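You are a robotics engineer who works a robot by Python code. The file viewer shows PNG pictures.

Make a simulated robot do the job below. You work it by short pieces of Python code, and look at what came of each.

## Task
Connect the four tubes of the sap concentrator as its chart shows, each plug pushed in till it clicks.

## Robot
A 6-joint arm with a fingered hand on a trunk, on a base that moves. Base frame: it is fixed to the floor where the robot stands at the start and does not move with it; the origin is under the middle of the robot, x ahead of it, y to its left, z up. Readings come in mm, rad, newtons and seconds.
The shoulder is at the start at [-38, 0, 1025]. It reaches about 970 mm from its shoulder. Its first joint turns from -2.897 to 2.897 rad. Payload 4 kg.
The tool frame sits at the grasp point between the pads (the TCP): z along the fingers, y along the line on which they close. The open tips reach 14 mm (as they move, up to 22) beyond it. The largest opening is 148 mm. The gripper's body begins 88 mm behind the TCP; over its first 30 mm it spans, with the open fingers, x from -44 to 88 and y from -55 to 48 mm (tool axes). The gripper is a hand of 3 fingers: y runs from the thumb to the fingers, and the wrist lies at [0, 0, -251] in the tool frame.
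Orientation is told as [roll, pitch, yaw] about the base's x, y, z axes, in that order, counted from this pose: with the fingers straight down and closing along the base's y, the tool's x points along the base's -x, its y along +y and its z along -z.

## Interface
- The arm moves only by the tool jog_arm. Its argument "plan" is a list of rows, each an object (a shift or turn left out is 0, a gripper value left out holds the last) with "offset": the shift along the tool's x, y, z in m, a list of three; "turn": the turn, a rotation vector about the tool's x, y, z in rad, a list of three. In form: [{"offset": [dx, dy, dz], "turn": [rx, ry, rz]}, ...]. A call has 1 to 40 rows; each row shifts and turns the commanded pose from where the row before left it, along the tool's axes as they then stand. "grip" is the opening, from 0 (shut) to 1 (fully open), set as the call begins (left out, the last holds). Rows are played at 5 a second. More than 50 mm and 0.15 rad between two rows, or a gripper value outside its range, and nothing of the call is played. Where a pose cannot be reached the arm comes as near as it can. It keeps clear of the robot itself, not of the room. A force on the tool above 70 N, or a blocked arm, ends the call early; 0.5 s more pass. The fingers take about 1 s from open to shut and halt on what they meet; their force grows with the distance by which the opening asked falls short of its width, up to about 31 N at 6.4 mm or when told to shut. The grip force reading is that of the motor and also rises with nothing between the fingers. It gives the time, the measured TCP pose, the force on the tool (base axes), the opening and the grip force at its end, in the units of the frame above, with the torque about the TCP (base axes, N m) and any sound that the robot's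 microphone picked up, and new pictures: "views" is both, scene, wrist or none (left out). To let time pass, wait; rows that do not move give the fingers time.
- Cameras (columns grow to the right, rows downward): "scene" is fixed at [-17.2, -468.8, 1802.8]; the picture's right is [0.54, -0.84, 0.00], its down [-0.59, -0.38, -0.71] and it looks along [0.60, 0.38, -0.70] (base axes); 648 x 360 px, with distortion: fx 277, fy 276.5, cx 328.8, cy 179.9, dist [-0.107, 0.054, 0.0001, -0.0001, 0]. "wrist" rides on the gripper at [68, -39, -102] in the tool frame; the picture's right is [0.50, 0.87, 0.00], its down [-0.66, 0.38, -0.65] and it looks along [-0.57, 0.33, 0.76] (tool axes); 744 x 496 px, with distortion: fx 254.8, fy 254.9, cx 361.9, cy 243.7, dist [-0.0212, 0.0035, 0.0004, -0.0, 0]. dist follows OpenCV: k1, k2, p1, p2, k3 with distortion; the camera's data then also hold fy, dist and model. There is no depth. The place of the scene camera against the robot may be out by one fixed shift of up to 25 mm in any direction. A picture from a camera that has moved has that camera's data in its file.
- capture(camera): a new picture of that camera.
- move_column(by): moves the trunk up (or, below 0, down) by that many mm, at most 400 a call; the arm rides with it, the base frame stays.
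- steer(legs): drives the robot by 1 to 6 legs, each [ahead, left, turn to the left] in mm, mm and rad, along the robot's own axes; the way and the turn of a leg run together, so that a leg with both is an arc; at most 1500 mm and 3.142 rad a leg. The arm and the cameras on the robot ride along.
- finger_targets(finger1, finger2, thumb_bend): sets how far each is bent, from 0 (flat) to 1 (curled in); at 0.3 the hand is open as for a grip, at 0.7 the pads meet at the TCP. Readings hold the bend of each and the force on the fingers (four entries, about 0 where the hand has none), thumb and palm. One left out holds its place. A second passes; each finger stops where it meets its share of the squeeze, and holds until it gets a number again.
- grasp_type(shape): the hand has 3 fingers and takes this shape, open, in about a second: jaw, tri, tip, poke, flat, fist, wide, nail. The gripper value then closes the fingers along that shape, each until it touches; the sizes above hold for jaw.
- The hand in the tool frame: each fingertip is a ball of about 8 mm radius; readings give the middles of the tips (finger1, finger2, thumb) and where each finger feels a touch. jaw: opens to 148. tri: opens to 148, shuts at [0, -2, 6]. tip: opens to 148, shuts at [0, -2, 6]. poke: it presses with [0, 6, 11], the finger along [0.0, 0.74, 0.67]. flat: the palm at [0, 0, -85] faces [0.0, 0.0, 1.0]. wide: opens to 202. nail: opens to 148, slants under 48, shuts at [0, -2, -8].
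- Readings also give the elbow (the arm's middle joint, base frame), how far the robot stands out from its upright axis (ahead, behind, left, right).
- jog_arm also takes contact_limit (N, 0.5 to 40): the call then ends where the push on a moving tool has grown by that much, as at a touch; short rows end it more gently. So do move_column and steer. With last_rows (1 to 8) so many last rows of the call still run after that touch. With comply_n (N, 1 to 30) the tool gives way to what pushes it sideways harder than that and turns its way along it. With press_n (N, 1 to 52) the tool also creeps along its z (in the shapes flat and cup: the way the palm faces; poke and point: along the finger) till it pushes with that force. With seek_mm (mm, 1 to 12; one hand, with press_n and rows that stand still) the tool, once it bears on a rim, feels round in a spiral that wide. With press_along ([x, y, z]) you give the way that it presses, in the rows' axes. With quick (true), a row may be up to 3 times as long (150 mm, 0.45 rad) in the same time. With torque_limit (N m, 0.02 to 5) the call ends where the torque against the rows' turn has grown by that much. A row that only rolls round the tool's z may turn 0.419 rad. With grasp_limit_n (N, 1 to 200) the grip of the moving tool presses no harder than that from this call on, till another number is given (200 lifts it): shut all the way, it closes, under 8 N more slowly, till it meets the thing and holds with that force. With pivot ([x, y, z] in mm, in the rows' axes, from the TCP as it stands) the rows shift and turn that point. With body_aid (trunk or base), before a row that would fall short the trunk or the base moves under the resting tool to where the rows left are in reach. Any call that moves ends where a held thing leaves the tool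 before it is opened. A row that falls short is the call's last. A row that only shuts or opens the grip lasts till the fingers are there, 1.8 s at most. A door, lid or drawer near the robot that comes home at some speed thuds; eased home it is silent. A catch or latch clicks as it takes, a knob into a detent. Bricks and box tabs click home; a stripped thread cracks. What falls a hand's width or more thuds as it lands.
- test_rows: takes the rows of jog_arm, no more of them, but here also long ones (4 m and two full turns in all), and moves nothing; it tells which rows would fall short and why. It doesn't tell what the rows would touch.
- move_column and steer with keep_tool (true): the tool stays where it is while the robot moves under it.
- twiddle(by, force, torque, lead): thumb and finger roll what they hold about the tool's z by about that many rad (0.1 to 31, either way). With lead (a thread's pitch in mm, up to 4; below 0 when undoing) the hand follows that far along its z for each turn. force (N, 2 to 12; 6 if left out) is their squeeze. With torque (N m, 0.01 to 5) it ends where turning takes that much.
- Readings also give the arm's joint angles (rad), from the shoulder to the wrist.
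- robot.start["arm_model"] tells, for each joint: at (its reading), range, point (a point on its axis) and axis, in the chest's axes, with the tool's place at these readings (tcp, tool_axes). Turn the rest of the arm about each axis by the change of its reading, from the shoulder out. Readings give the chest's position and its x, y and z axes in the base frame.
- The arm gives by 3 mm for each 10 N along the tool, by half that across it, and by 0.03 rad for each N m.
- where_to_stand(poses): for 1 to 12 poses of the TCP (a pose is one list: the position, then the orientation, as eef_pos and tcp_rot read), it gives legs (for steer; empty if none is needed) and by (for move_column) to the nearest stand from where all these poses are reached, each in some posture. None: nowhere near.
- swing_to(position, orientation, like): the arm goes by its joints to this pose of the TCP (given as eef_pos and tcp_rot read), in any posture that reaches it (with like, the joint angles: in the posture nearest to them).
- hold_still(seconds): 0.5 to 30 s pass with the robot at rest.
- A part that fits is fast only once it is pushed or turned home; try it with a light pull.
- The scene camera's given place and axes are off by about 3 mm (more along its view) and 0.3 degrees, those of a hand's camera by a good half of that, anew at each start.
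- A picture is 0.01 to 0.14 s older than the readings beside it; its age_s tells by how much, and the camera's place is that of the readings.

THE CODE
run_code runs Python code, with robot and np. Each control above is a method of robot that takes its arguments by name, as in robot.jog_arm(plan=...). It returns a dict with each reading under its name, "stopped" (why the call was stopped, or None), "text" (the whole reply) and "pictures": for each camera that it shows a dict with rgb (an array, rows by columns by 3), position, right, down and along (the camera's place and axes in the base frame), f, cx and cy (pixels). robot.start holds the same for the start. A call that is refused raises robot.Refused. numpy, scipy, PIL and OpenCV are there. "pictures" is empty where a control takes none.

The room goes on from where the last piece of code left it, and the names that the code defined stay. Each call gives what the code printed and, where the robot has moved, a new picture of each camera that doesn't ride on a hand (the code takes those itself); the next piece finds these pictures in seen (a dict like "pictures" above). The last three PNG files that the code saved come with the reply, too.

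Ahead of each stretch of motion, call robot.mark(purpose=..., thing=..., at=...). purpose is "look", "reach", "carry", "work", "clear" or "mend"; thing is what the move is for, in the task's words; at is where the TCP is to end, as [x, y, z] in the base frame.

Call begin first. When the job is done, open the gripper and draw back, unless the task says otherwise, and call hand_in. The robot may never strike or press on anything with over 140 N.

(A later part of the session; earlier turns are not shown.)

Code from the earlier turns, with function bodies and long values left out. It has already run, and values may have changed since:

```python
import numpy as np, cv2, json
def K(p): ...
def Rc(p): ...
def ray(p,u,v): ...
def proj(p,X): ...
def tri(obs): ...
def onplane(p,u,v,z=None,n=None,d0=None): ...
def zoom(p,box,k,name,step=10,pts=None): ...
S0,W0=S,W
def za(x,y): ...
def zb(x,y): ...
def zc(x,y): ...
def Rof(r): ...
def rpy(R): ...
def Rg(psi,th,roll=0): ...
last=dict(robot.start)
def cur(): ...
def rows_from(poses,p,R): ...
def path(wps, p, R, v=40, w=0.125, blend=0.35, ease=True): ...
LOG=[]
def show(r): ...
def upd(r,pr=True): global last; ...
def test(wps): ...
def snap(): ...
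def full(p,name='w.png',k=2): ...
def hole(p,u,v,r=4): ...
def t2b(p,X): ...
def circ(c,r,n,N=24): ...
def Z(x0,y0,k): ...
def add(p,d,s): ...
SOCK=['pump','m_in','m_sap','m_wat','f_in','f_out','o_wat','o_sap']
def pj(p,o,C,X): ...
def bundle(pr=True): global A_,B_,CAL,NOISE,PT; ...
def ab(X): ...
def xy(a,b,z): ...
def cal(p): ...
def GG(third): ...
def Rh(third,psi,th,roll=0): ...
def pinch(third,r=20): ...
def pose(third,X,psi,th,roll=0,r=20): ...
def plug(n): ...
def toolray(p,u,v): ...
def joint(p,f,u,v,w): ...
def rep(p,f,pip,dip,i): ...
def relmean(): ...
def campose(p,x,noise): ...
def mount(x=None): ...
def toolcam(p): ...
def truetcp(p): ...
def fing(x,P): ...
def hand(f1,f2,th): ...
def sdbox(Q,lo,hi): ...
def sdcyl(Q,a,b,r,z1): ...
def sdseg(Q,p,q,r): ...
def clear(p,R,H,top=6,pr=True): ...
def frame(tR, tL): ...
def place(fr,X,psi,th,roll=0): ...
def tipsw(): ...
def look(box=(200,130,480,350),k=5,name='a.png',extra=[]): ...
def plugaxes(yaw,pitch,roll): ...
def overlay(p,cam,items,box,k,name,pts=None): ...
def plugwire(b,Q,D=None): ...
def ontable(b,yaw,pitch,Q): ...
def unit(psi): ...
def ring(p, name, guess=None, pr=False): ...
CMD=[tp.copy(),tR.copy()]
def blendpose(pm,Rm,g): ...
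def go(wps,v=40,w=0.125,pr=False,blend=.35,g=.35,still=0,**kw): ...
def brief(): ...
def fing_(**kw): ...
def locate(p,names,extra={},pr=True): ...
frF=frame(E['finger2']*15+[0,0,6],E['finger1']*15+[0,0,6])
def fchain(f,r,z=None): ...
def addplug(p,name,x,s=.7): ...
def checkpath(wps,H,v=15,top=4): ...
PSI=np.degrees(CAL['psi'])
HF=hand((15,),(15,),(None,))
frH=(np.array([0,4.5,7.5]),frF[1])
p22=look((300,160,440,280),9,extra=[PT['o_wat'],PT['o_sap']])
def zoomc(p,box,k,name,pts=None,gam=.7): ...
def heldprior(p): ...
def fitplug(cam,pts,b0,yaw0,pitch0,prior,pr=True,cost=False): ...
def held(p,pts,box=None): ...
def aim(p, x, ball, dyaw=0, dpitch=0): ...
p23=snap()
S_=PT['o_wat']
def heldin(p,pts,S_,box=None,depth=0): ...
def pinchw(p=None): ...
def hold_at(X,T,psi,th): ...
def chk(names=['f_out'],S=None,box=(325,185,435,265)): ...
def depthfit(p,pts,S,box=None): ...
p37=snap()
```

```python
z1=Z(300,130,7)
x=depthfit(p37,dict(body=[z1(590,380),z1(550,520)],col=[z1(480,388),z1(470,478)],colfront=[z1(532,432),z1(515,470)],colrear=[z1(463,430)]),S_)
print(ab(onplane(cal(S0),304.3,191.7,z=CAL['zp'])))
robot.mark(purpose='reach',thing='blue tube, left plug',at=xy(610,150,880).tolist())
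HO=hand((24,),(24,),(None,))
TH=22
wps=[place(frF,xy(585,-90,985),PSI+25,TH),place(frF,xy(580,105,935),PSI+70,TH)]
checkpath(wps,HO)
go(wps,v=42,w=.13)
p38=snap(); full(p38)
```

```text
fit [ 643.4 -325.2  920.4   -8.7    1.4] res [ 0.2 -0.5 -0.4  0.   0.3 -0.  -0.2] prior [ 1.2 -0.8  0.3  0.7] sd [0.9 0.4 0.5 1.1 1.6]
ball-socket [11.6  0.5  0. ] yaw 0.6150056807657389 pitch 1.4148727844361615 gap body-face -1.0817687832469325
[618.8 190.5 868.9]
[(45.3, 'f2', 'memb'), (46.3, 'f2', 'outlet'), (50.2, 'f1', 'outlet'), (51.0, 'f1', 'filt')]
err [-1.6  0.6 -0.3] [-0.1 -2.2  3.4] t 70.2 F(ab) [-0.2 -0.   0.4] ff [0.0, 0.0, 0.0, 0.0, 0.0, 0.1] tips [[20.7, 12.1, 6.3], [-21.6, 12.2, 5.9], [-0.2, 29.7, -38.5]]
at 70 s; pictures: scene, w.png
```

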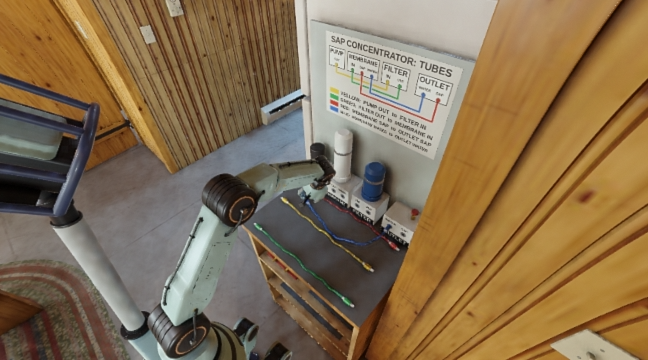

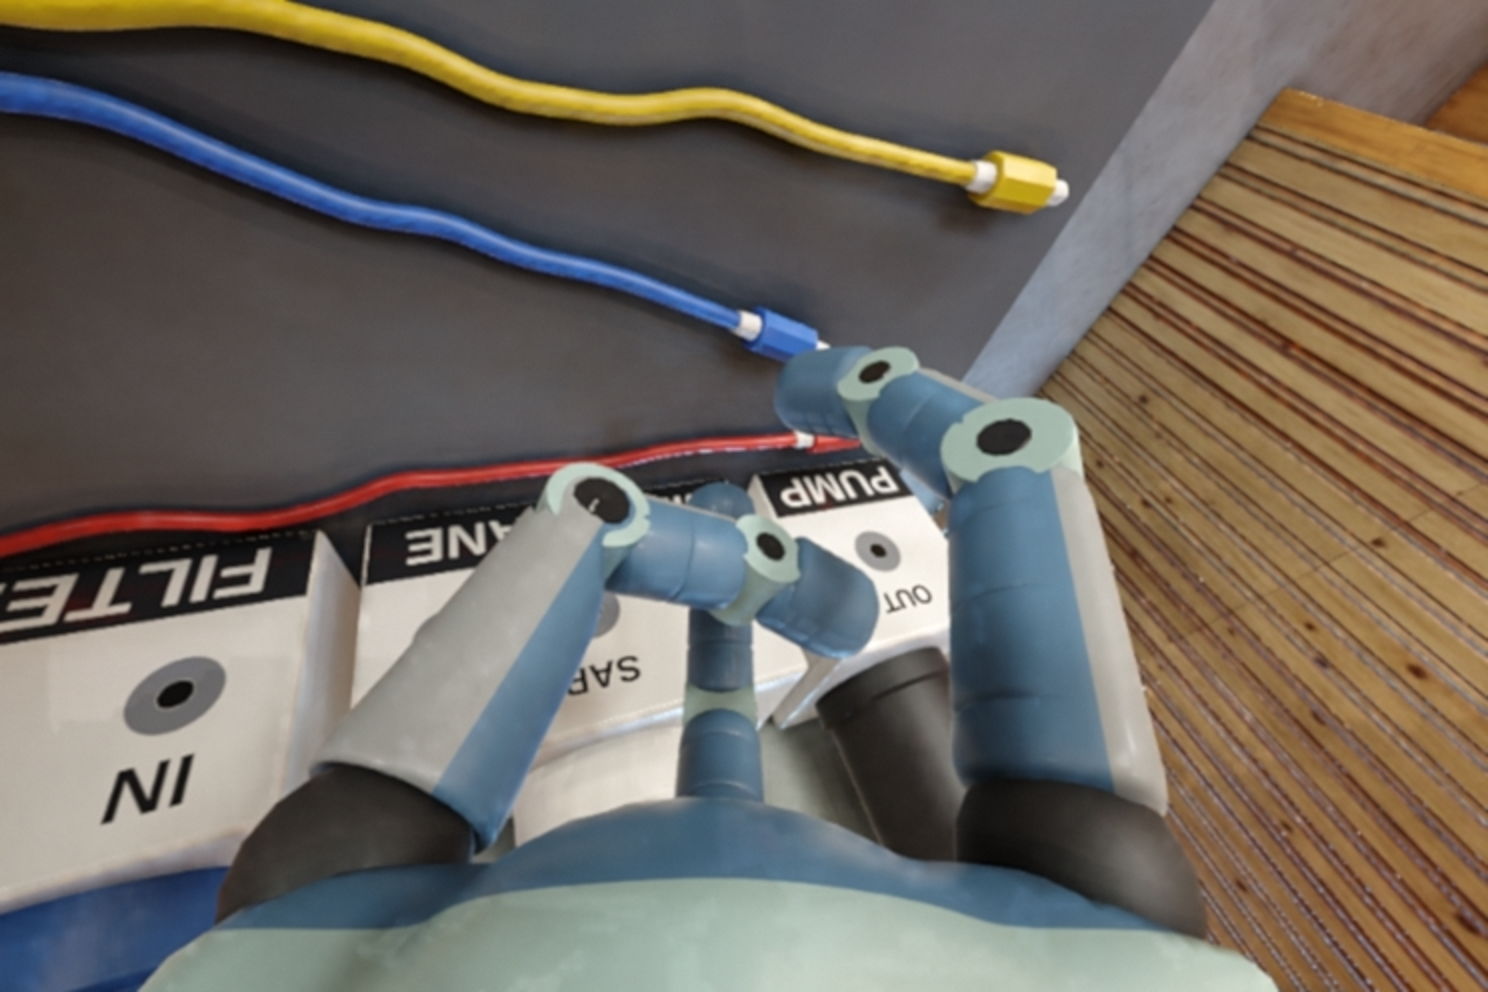

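```python
add(p38,{n:ring(p38,n,pr=True) for n in['pump','f_in']},.3)
add(p22,{n:ring(p22,n) for n in['f_out']},.3); add(p23,{n:ring(p23,n) for n in['f_out','o_wat']},.3)
bundle()
for n in SOCK: print(n,ab(PT[n]))
zoomc(p38,(355,140,435,235),12,'a.png',pts=proj(cal(p38),[PT['rL_col']]))
zoomc(p38,(470,65,545,120),14,'b.png',pts=proj(cal(p38),[PT['yL_ball'],PT['yL_col']]))
```

```text
pump n 48 r 11.7 rms 0.1 off [ 0.  -0.5  1. ]
f_in n 48 r 11.93 rms 0.06 off [0.  0.9 1.4]
cost 35.36618349297407 178
mount [2.  1.  2.4] [-0.2, 0.04, 0.07] sd [0.3 0.6 0.5] [0.07, 0.08, 0.07]
scene [ -3.5   5.2 -12.3] [ 0.2  0.2 -0.3]
psi -9.452755529627213 [('a', np.float64(676.6)), ('zs', np.float64(920.9)), ('zp', np.float64(869.5)), ('zt', np.float64(862.2))] [0.5 0.7 0.8 1.4]
big [(5, 'yR_ball', [-1.7, 0.3])]
pump [676.6 209.3 920.9]
m_in [676.6 119.5 920.9]
m_sap [676.6  69.5 920.9]
m_wat [676.6  19.6 920.9]
f_in [676.7 -57.4 920.9]
f_out [ 676.6 -113.3  920.9]
o_wat [ 676.6 -215.6  920.9]
o_sap [ 676.6 -275.7  920.9]
at 70 s; pictures: a.png, b.png
```

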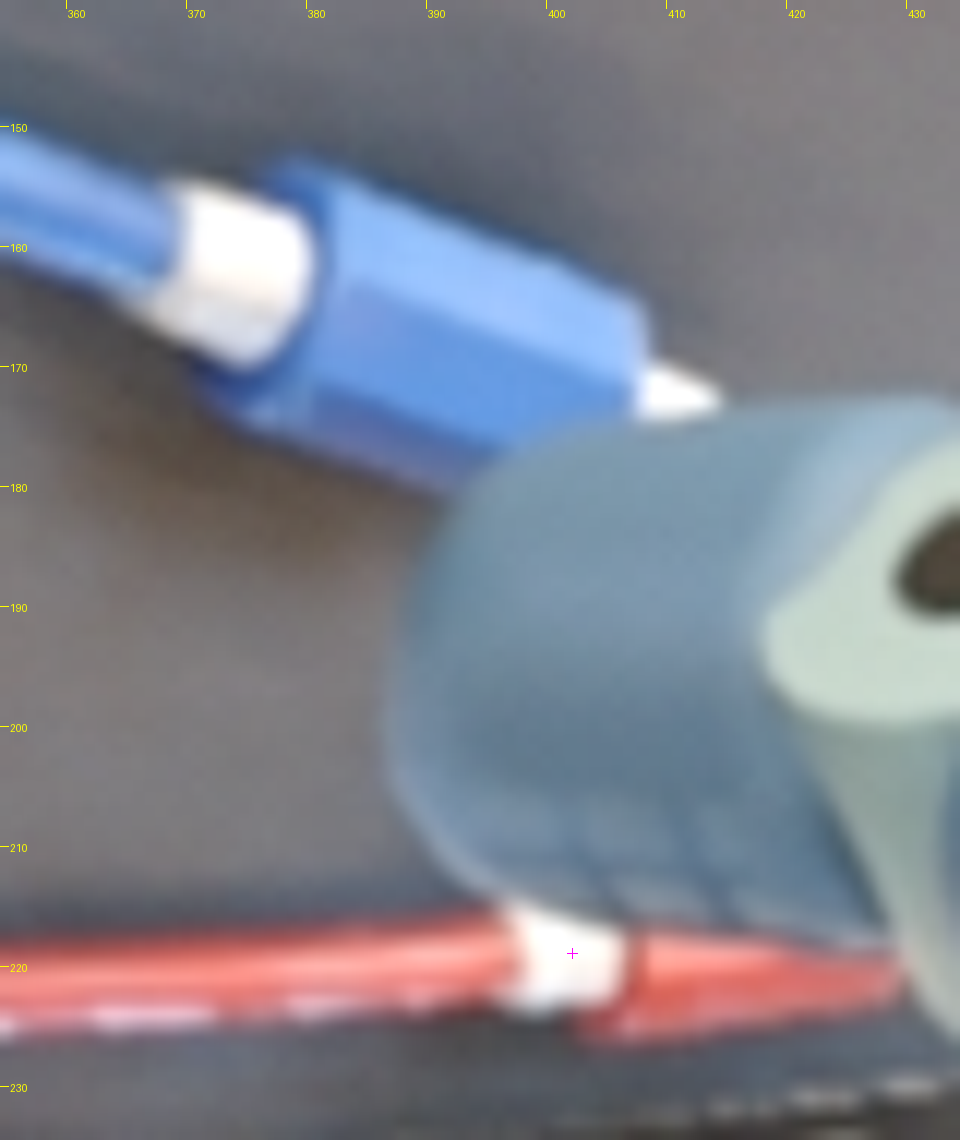

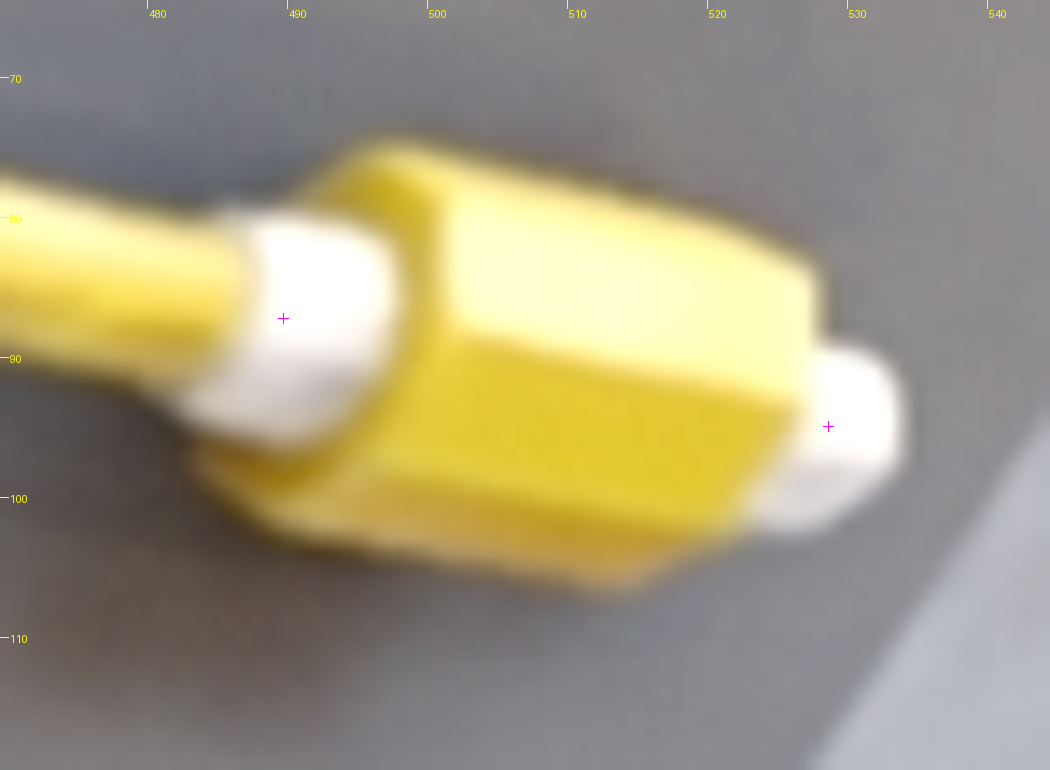

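```python
PSI=np.degrees(CAL['psi'])
z1=Z(355,140,12)
pts=dict(body=[z1(350,166),z1(610,280),z1(260,440),z1(430,492)],col=[z1(240,190),z1(185,350)],colfront=[z1(313,260),z1(285,345)],colrear=[z1(192,240)],bodyfront=[z1(640,385)],stem=[z1(680,370)])
b_=onplane(cal(p38),410,176,z=CAL['zp'])
xl=fitplug(cal(p38),pts,b_,70,0,ontable); print(ab(xl[:3]),xl[3]-PSI)
def grasp_pose(x,s=-28.5,dyaw=0,h=2.2,th=None,roll=0):
    X=x[:3]+s*unit(x[3]); X[2]=CAL['zp']+h; return place(frF,X,x[3]+dyaw,th or TH,roll)
def rel(p,x):
    tp,tR=truetcp(p); Q=plugaxes(x[3],0,0)
    print('open',((tp+np.array(last['fingertips'])[:2]@tR.T-x[:3])@Q).round(1).tolist()); m=(tp+tR@frF[0]-x[:3])@Q; print('pinch in plug frame',m,'hand-cmd',ab(tp-CMD[0])); return m,Q
pg=grasp_pose(xl); clear(*pg,HO)
go([(pg[0]+[0,0,24],pg[1]),(pg[0]+[0,0,1.5],pg[1])],v=16,w=.1)
p39=snap(); full(p39)
overlay(p39,cal(p39),[(xl[:3],plugaxes(xl[3],0,0))],(320,180,425,260),12,'b.png')
```

```text
fit [616.1  70.9 869.6  60.8  -0.6] res [ 0.8  0.3  0.7  0.4  0.2  0.1  0.4  0.5 -0.4 -0.5  0.1] prior [ 0.4 -1.2] sd [0.3 0.3 0.3 0.4 0.5]
[596.1 171.1 869.6] 70.24830193770487
[(1.6, 'f1', 'table'), (1.6, 'f2', 'table'), (28.4, 'th', 'table'), (36.5, 'f2', 'memb'), (48.4, 'f2', 'pump'), (56.6, 'palm', 'memb')]
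err [ 0.5  0.7 -0.7] [ 0.4 -1.4 -2.3] t 71.9 F(ab) [-1.1 -1.3  0. ] ff [0.1, 0.1, 0.0, 0.1, 0.1, 0.1] tips [[20.7, 12.1, 6.3], [-21.6, 12.2, 5.9], [0.6, 27.9, -37.7]]
at 72 s; pictures: scene, w.png, b.png
```

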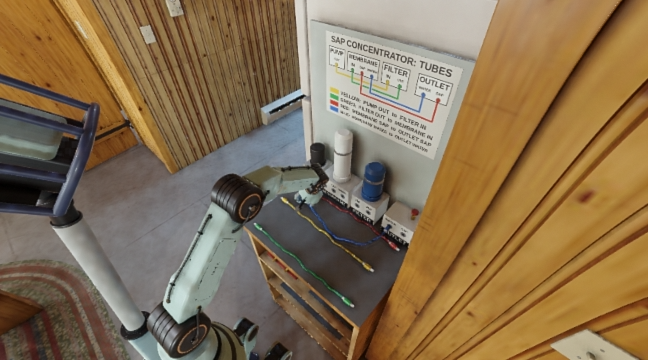

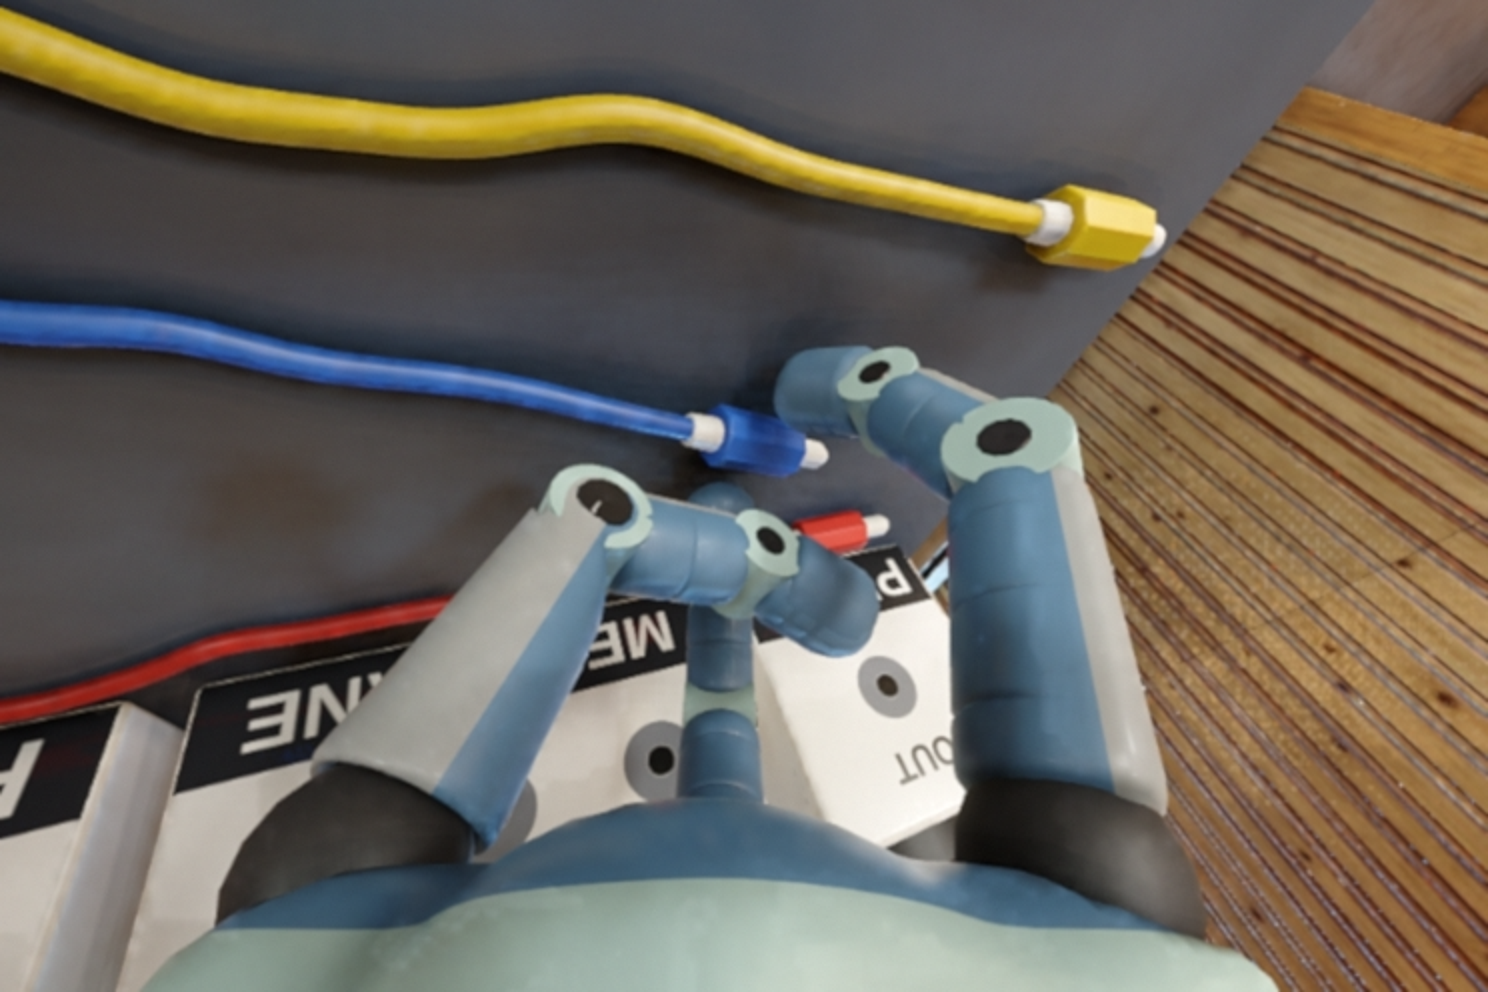

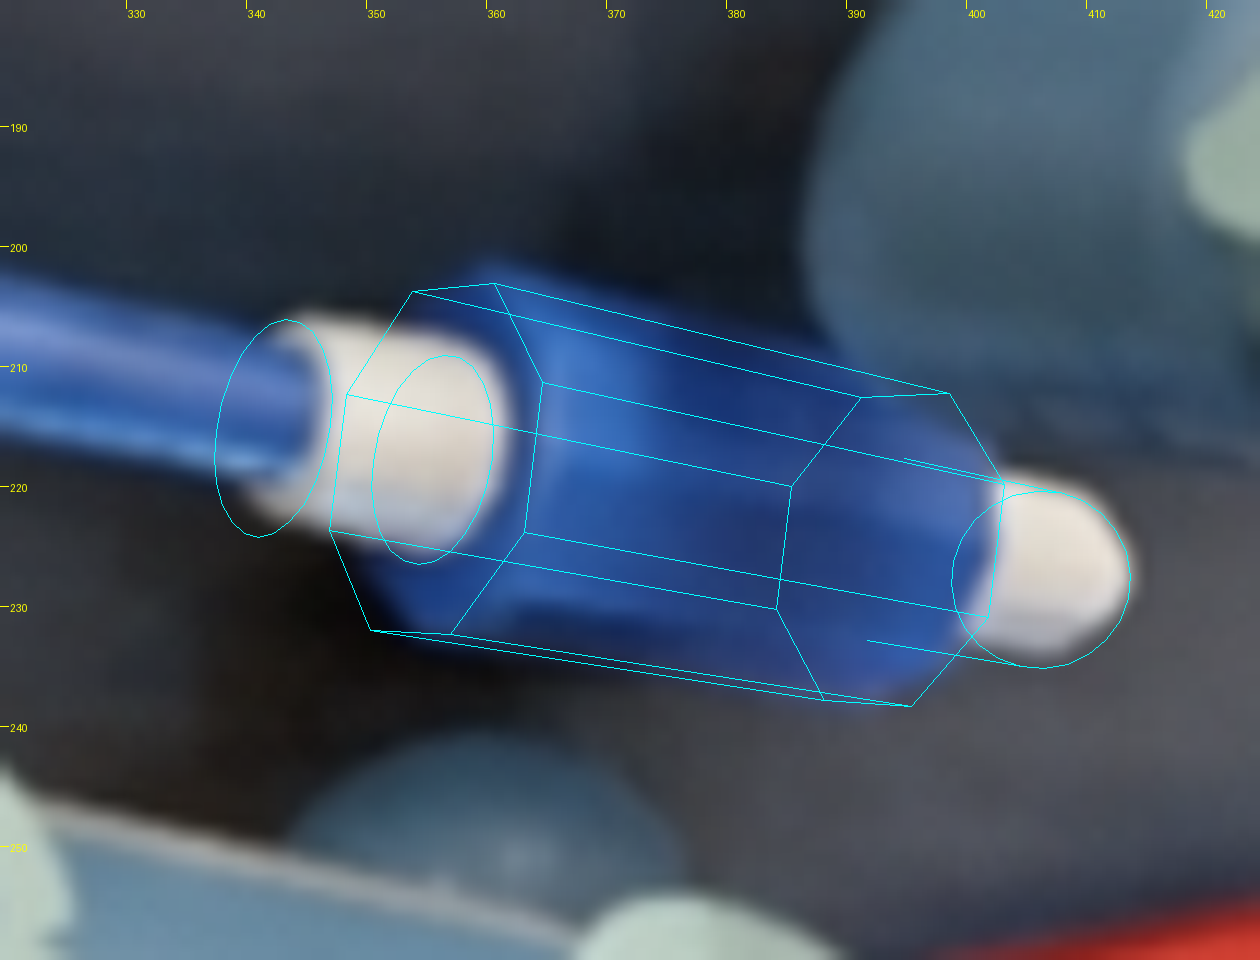

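```python
locate(p39,['pump','m_in'])
z1=Z(320,180,12)
pts=dict(body=[z1(540,272),z1(800,345),z1(470,657),z1(800,708)],col=[z1(400,322),z1(340,535)],colfront=[z1(510,420),z1(480,520)],bodyfront=[z1(993,540)],ball=[z1(1137,565),z1(1100,630),z1(1110,505),z1(1040,656)])
xl=fitplug(cal(p39),pts,xl[:3],xl[3],0,ontable); m,Q=rel(p39,xl)
def trim(m,Q,s=-28.5,h=2.2):
    d=np.array([s,0,h])-m; print('trim',d)
    if abs(d[2])>.7 or abs(d[1])>2 or abs(d[0])>2: go([(CMD[0]+Q@d,CMD[1])],v=4,g=0)
trim(m,Q)
fing_(finger1=0.675,finger2=0.675)
p40=snap(); zoomc(p40,(320,180,425,260),12,'a.png')
```

```text
loc [ 0.1 -0.2  0.4] [-0.  -0.4 -0.2] res [ 0.   0.  -0.1  0.1]
fit [616.   70.9 869.6  60.3  -0.4] res [ 0.4  0.1  0.8  0.8  0.1 -0.3  0.2  0.1 -0.6  0.3 -0.3  0.3 -0.2] prior [ 0.5 -0.9] sd [0.4 0.3 0.3 0.4 0.4]
open [[-23.4, 20.0, 4.7], [-23.1, -22.3, 5.2]]
pinch in plug frame [-27.6  -0.7   3.3] hand-cmd [0.5 0.4 0. ]
trim [-0.9  0.7 -1.1]
err [ 0.9 -1.4  1.2] [-0.2 -1.8 -1.5] t 72.6 F(ab) [0.1 0.4 0.5] ff [0.0, 0.1, 0.0, 0.0, 0.0, 0.0] tips [[20.7, 12.1, 6.3], [-21.6, 12.2, 5.9], [0.6, 27.9, -37.7]]
t 73.8 F(ab) [0.2 0.5 0.9] ff [6.5, 6.9, 0.0, 0.1, 0.0, 0.0] tips [[12.7, 5.9, 6.5], [-11.2, 7.0, 5.9], [0.6, 27.9, -37.7]]
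   >> touch: [[8.4, 5.0, 7.6], [-7.0, 6.1, 8.4], -]
   bend [0.67, 0.67, 1.0]
at 74 s; pictures: scene, a.png
```

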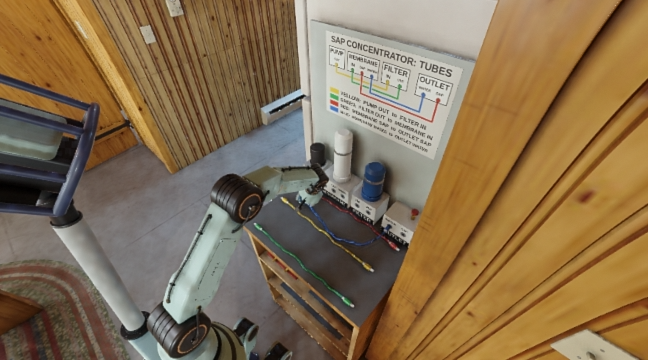

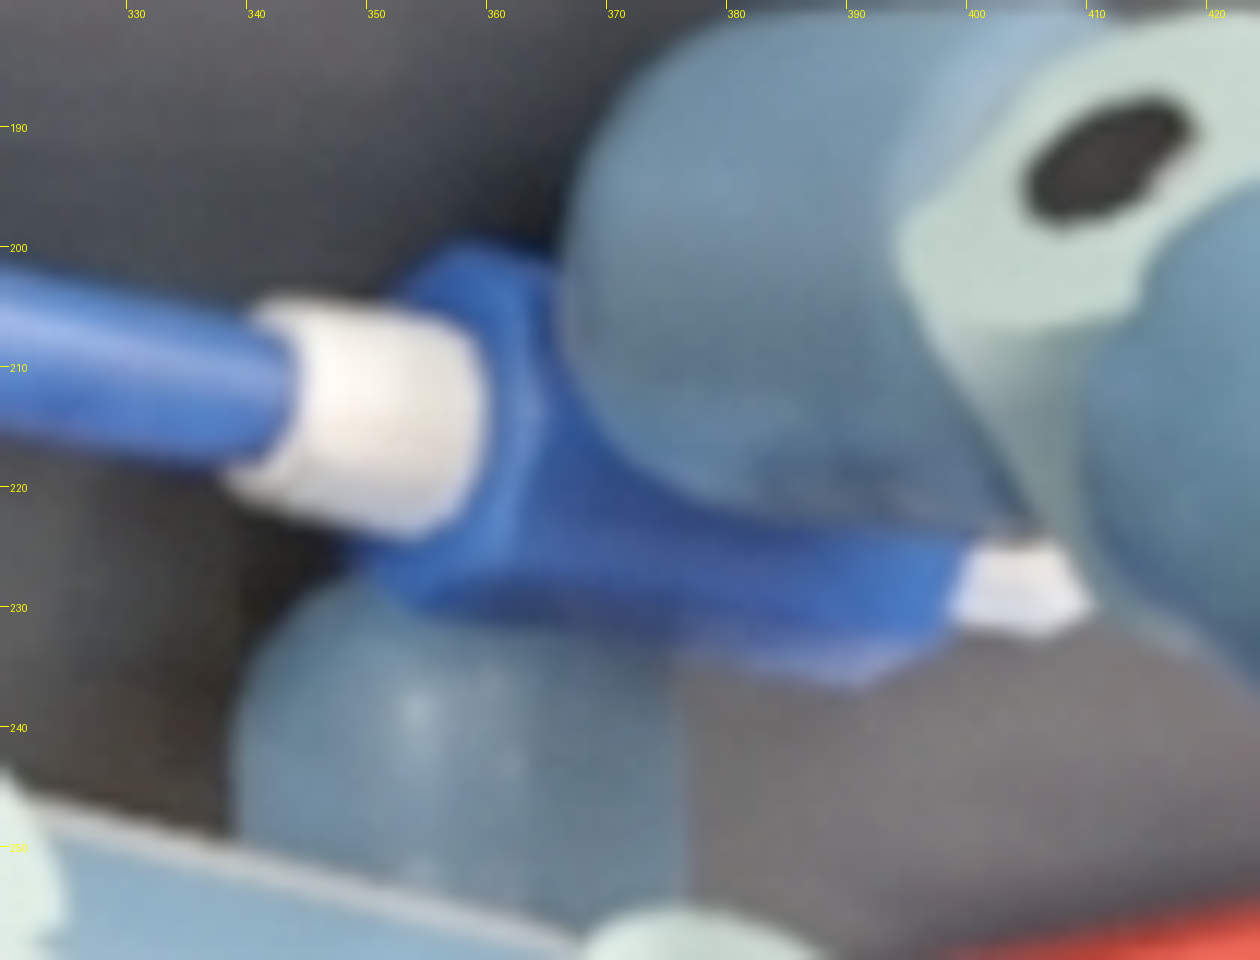

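```python
locate(p40,['pump','m_in'])
pts=dict(body=[z1(520,250),z1(470,625),z1(800,680)],col=[z1(380,305),z1(320,520)],colfront=[z1(489,410),z1(460,505)],bodyfront=[z1(962,580)],stem=[z1(1020,637)])
x=fitplug(cal(p40),pts,xl[:3],xl[3],0,ontable); m,Q=rel(p40,x)
tp,tR=truetcp(p40); print(((tp+np.array(last['touch'][:2])@tR.T-x[:3])@Q))
for r_ in (0,22.5): overlay(p39,cal(p39),[(xl[:3],plugaxes(xl[3],0,r_))],(335,190,420,250),12,'b%d.png'%r_)
```

```text
loc [-0.2  0.5 -0.5] [0.1 0.4 0.5] res [ 0.1  0.   0.1 -0.3]
fit [613.8  69.3 869.3  60.2  -0.5] res [ 0.3  0.2  0.2 -0.2 -0.   0.2  0.3 -0.5 -0.2] prior [-0.4 -1. ] sd [0.5 0.3 0.3 0.6 0.5]
open [[-27.7, 11.2, 2.6], [-26.6, -12.6, 3.6]]
pinch in plug frame [-26.2  -1.4   3.7] hand-cmd [0.7 0.1 1.2]
[[-28.    6.9   1.2]
 [-26.6  -8.4   0.9]]
at 74 s; pictures: b0.png, b22.png
```

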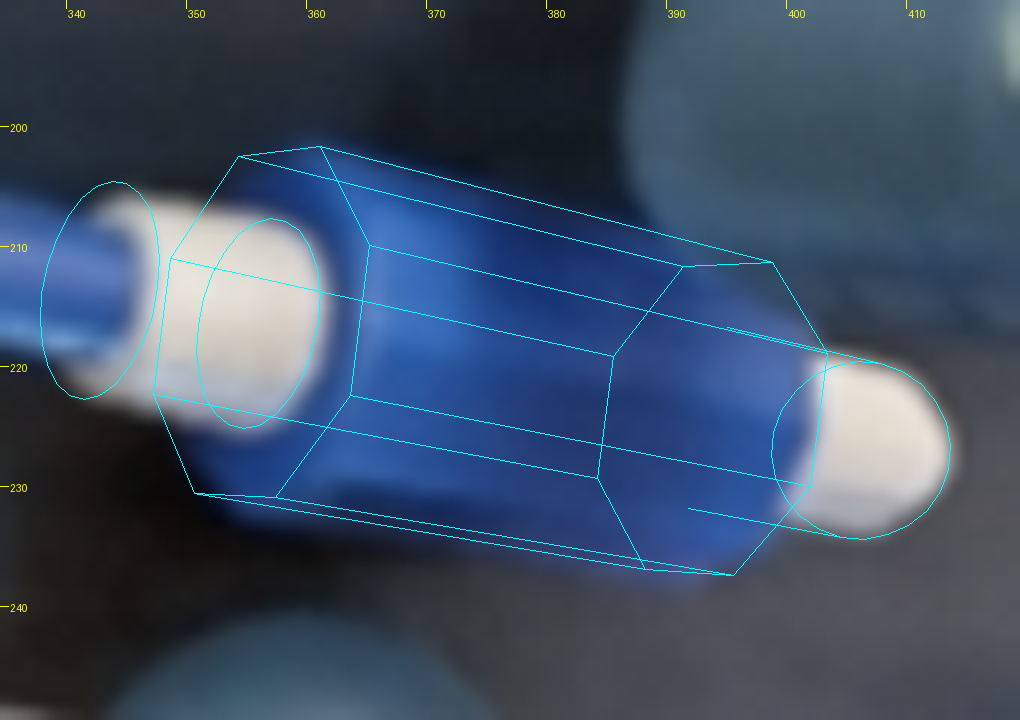

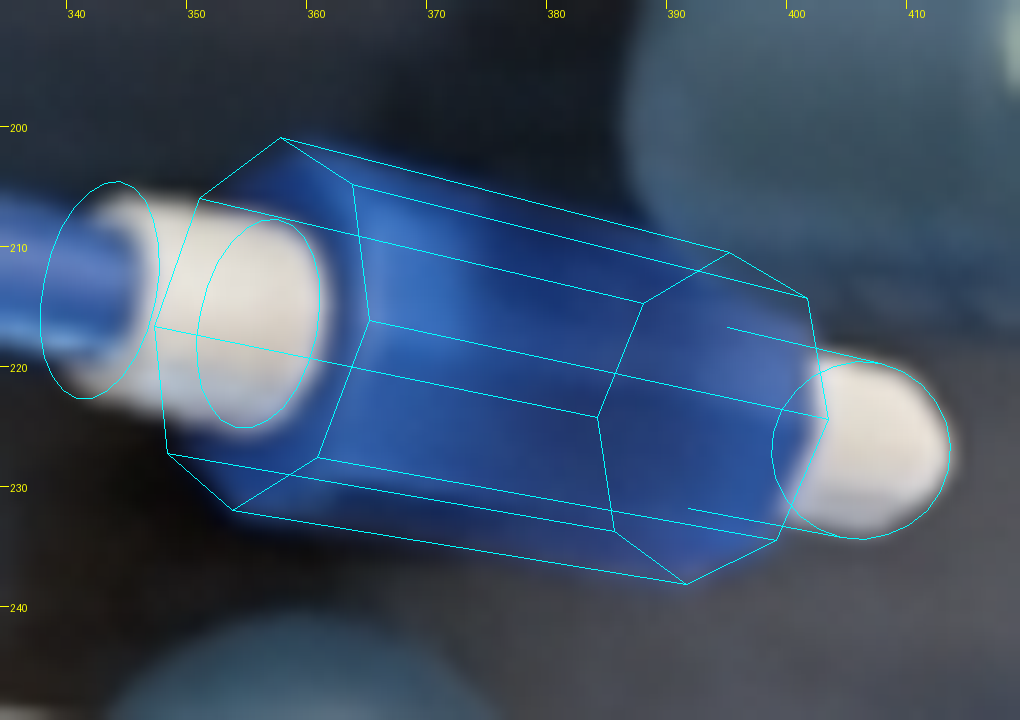

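```python
S_=PT['m_wat']
robot.mark(purpose='carry',thing='blue tube, left plug to MEMBRANE WATER',at=place(frH,S_-22*A_,PSI,TH)[0].tolist())
frH=(np.array([0.5,6.5,8.5]),frF[1])
X0=CMD[0]+CMD[1]@frH[0]
wps=[place(frH,X0+[0,0,35]-8*B_,xl[3]-5,TH),place(frH,S_-100*A_+35*B_,PSI+15,TH-1),place(frH,S_-43*A_-3*B_,PSI-4,TH-1)]
checkpath(wps,HF)
go(wps,v=26,w=.12,blend=.5)
p41=snap(); full(p41); zoomc(p41,(325,185,445,265),11,'a.png',pts=proj(cal(p41),[S_]))
```

```text
[(14.3, 'f1', 'table'), (14.3, 'f2', 'table'), (26.1, 'f1', 'memb'), (29.7, 'th', 'memb')]
err [ 0.1  0.2 -0.2] [ 2.8  3.  -3.4] t 76.8 F(ab) [ 0.5  0.2 -0.9] ff [5.9, 6.0, 0.0, 0.0, 0.0, 0.0] tips [[13.4, 4.5, 6.6], [-11.2, 7.0, 5.9], [0.5, 29.1, -38.2]]
   >> touch: [[8.0, 5.2, 8.2], [-7.6, 5.1, 7.5], -]
at 77 s; pictures: scene, w.png, a.png
```

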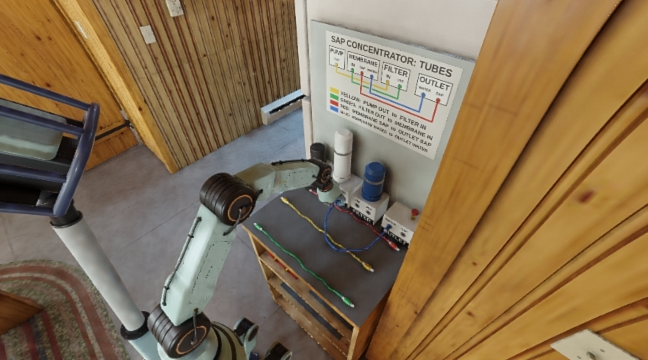

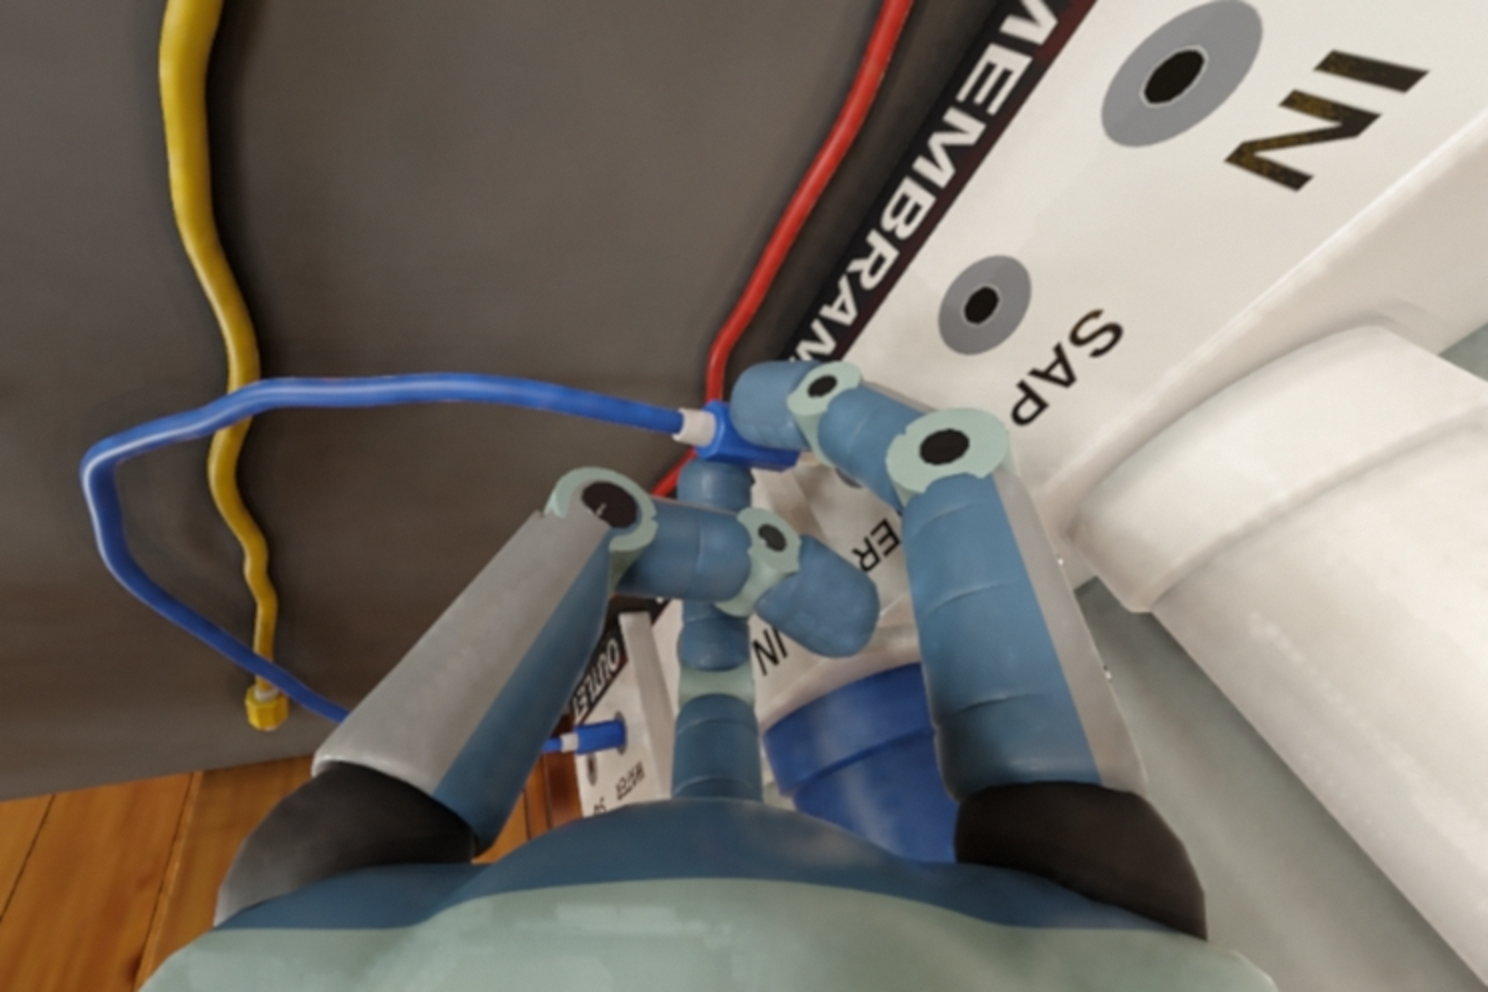

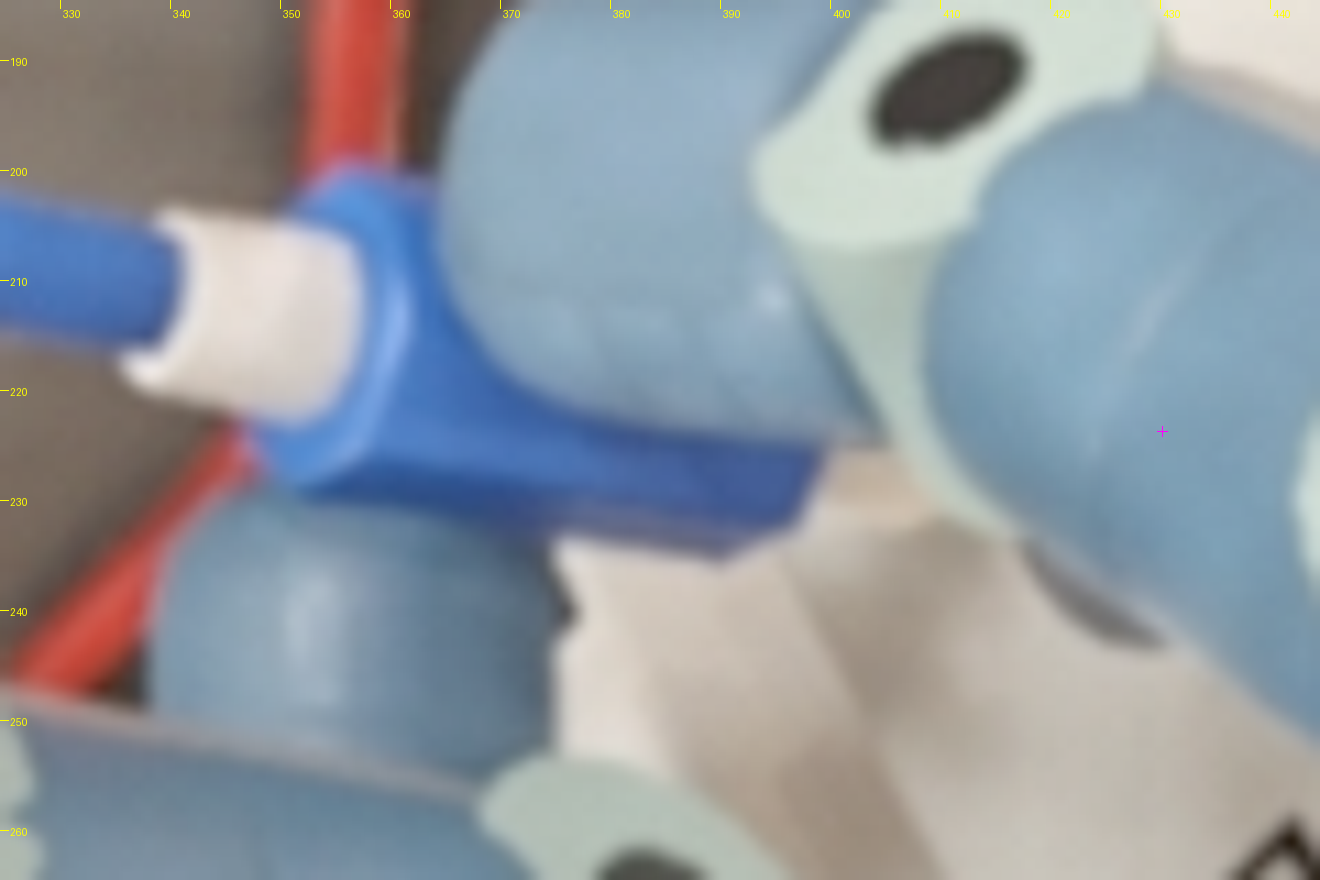

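```python
add(p41,{n:ring(p41,n,pr=True) for n in['m_in','m_sap']},.3); add(p39,{n:ring(p39,n) for n in['pump','m_in']},.3)
bundle(False); PSI=np.degrees(CAL['psi']); S_=PT['m_wat']; print(ab(S_),CAL['zp'])
z1=Z(325,185,11)
pts=dict(body=[z1(410,170),z1(350,497),z1(680,556)],col=[z1(250,217),z1(210,408)],colfront=[z1(366,305),z1(340,392)],colrear=[z1(200,280)],bodyfront=[z1(815,490)],stem=[z1(880,530)])
xh=held(p41,pts,box=(325,185,425,265)); print(ab(xh[:3]-S_), ab(truetcp(p41)[0]-CMD[0]))
```

```text
m_in n 35 r 12.0 rms 0.0 off [0.  0.2 0. ]
m_sap n 48 r 12.01 rms 0.02 off [-0.  0. -0.]
[676.6  19.5 920.8] 869.445121307289
fit [653.2 -93.3 920.1 -12.7  -0. ] res [ 0.2 -0.3 -0.1 -0.5 -0.2  0.2  0.2 -0.3 -0.1  0.2] prior [-0.7  1.7 -0. ] sd [0.5 0.5 0.5 0.8 1. ]
ball [659.7  15.  920.1] yaw vs panel -3.3 pitch -0.0 tips in plug frame [[-27.7, 12.0, 2.3], [-26.1, -12.7, 3.8]]
[-16.9  -4.5  -0.8] [ 0.6 -1.   0.5]
at 77 s; pictures: b.png
```

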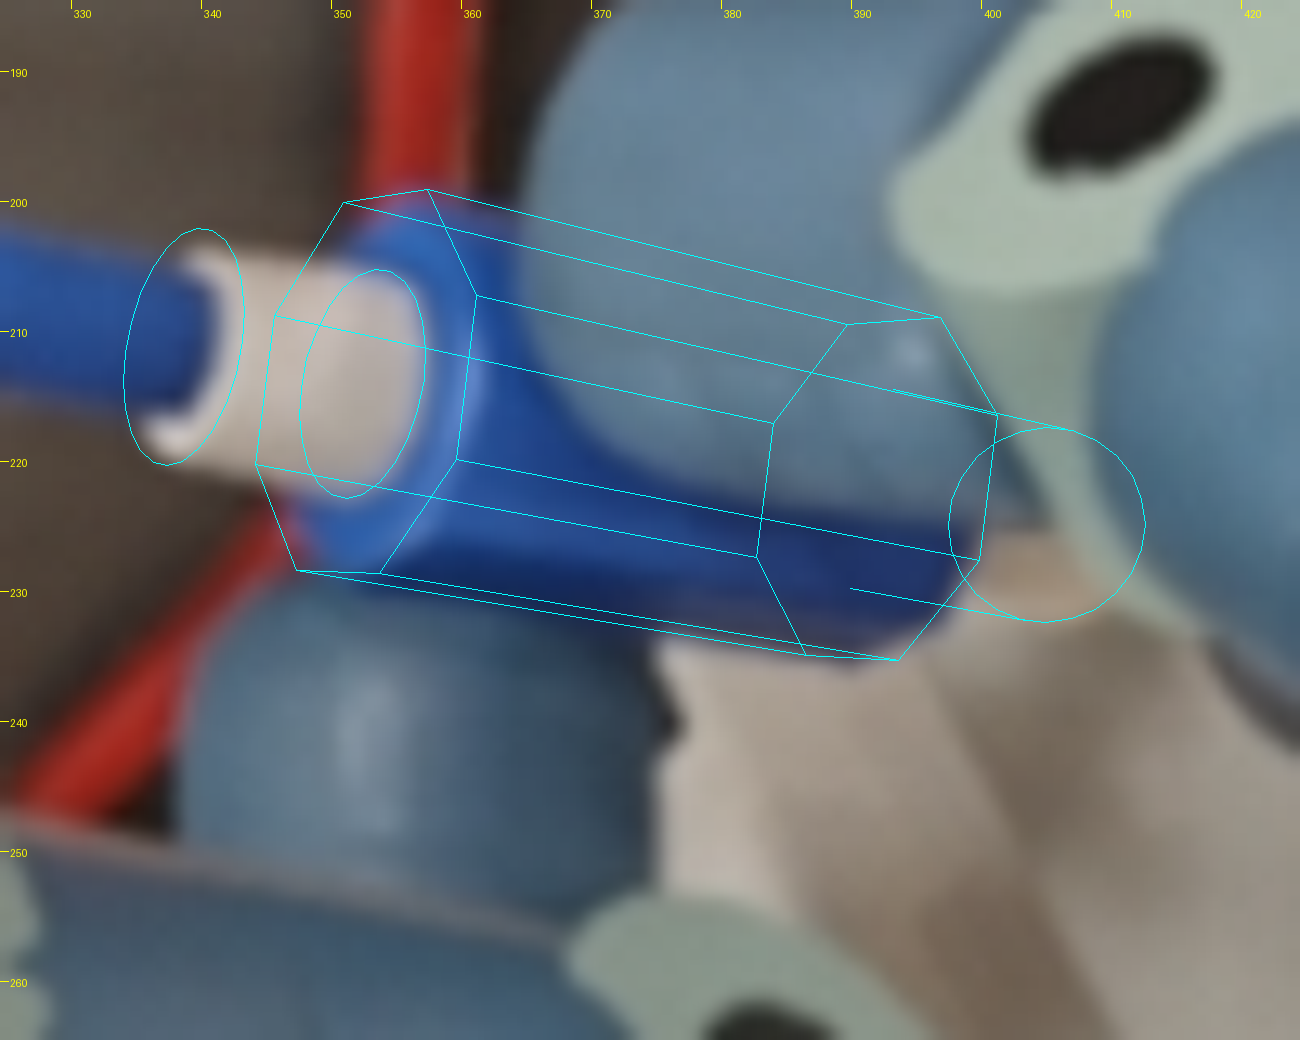

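```python
robot.mark(purpose='work',thing='blue plug into MEMBRANE WATER',at=(S_-25*A_).tolist())
def insert(p,x,S,dy=None,depth=6.,lim=5.):
    dy=np.clip(PSI-x[3],-6,6) if dy is None else dy
    dp=np.clip(-x[4],-3,5)
    go([aim(p,x,S-8*A_,dy,dp),aim(p,x,S+depth*A_,dy,dp)],v=4,w=.04,contact_limit=lim,g=0)
insert(p41,xh,S_)
p42=chk(['m_in','m_sap'])
```

```text
STOPPED stopped in row 8: the held thing left the tool; the commanded pose is now the measured one
t 78.8 F(ab) [-0.1 -0.7  0. ] ff [0.0, 0.1, 0.1, 0.0, 0.0, 0.1] tips [[10.6, 6.0, 6.3], [-11.5, 7.4, 5.4], [0.1, 28.9, -40.4]]
hand-cmd [ 0.8 -0.4  0.7] pinch-socket [-25.4  -0.9   2.6] moment [0.03, -0.01, 0.0]
at 79 s; pictures: scene, a.png
```

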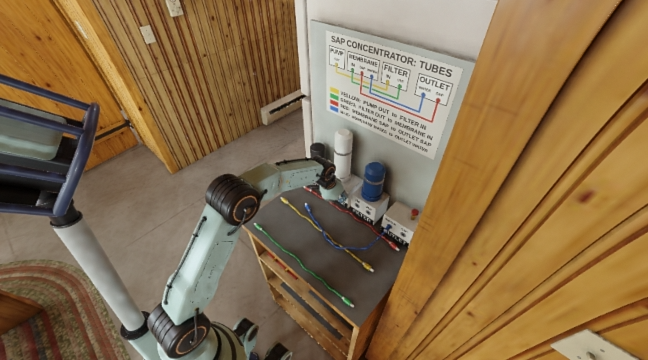

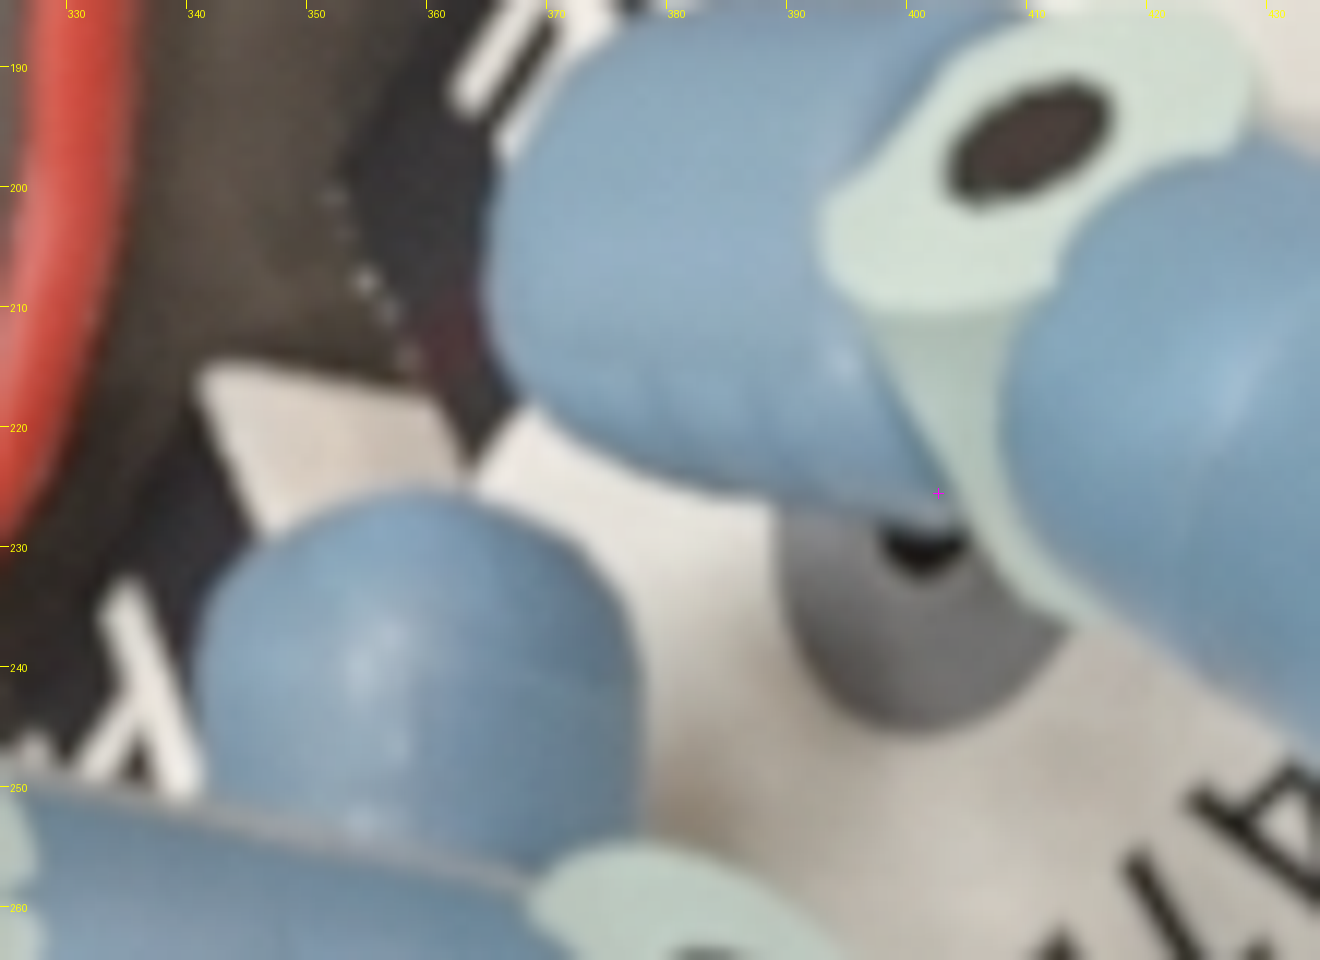

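```python
full(p42)
sc=robot.capture(camera='scene')['pictures']['scene']; zoom(sc,(270,170,430,310),7,'c.png')
print([l for l in last['text'].split('\n') if 'heard' in l])
```

```text
[]
at 79 s; pictures: w.png, c.png
```

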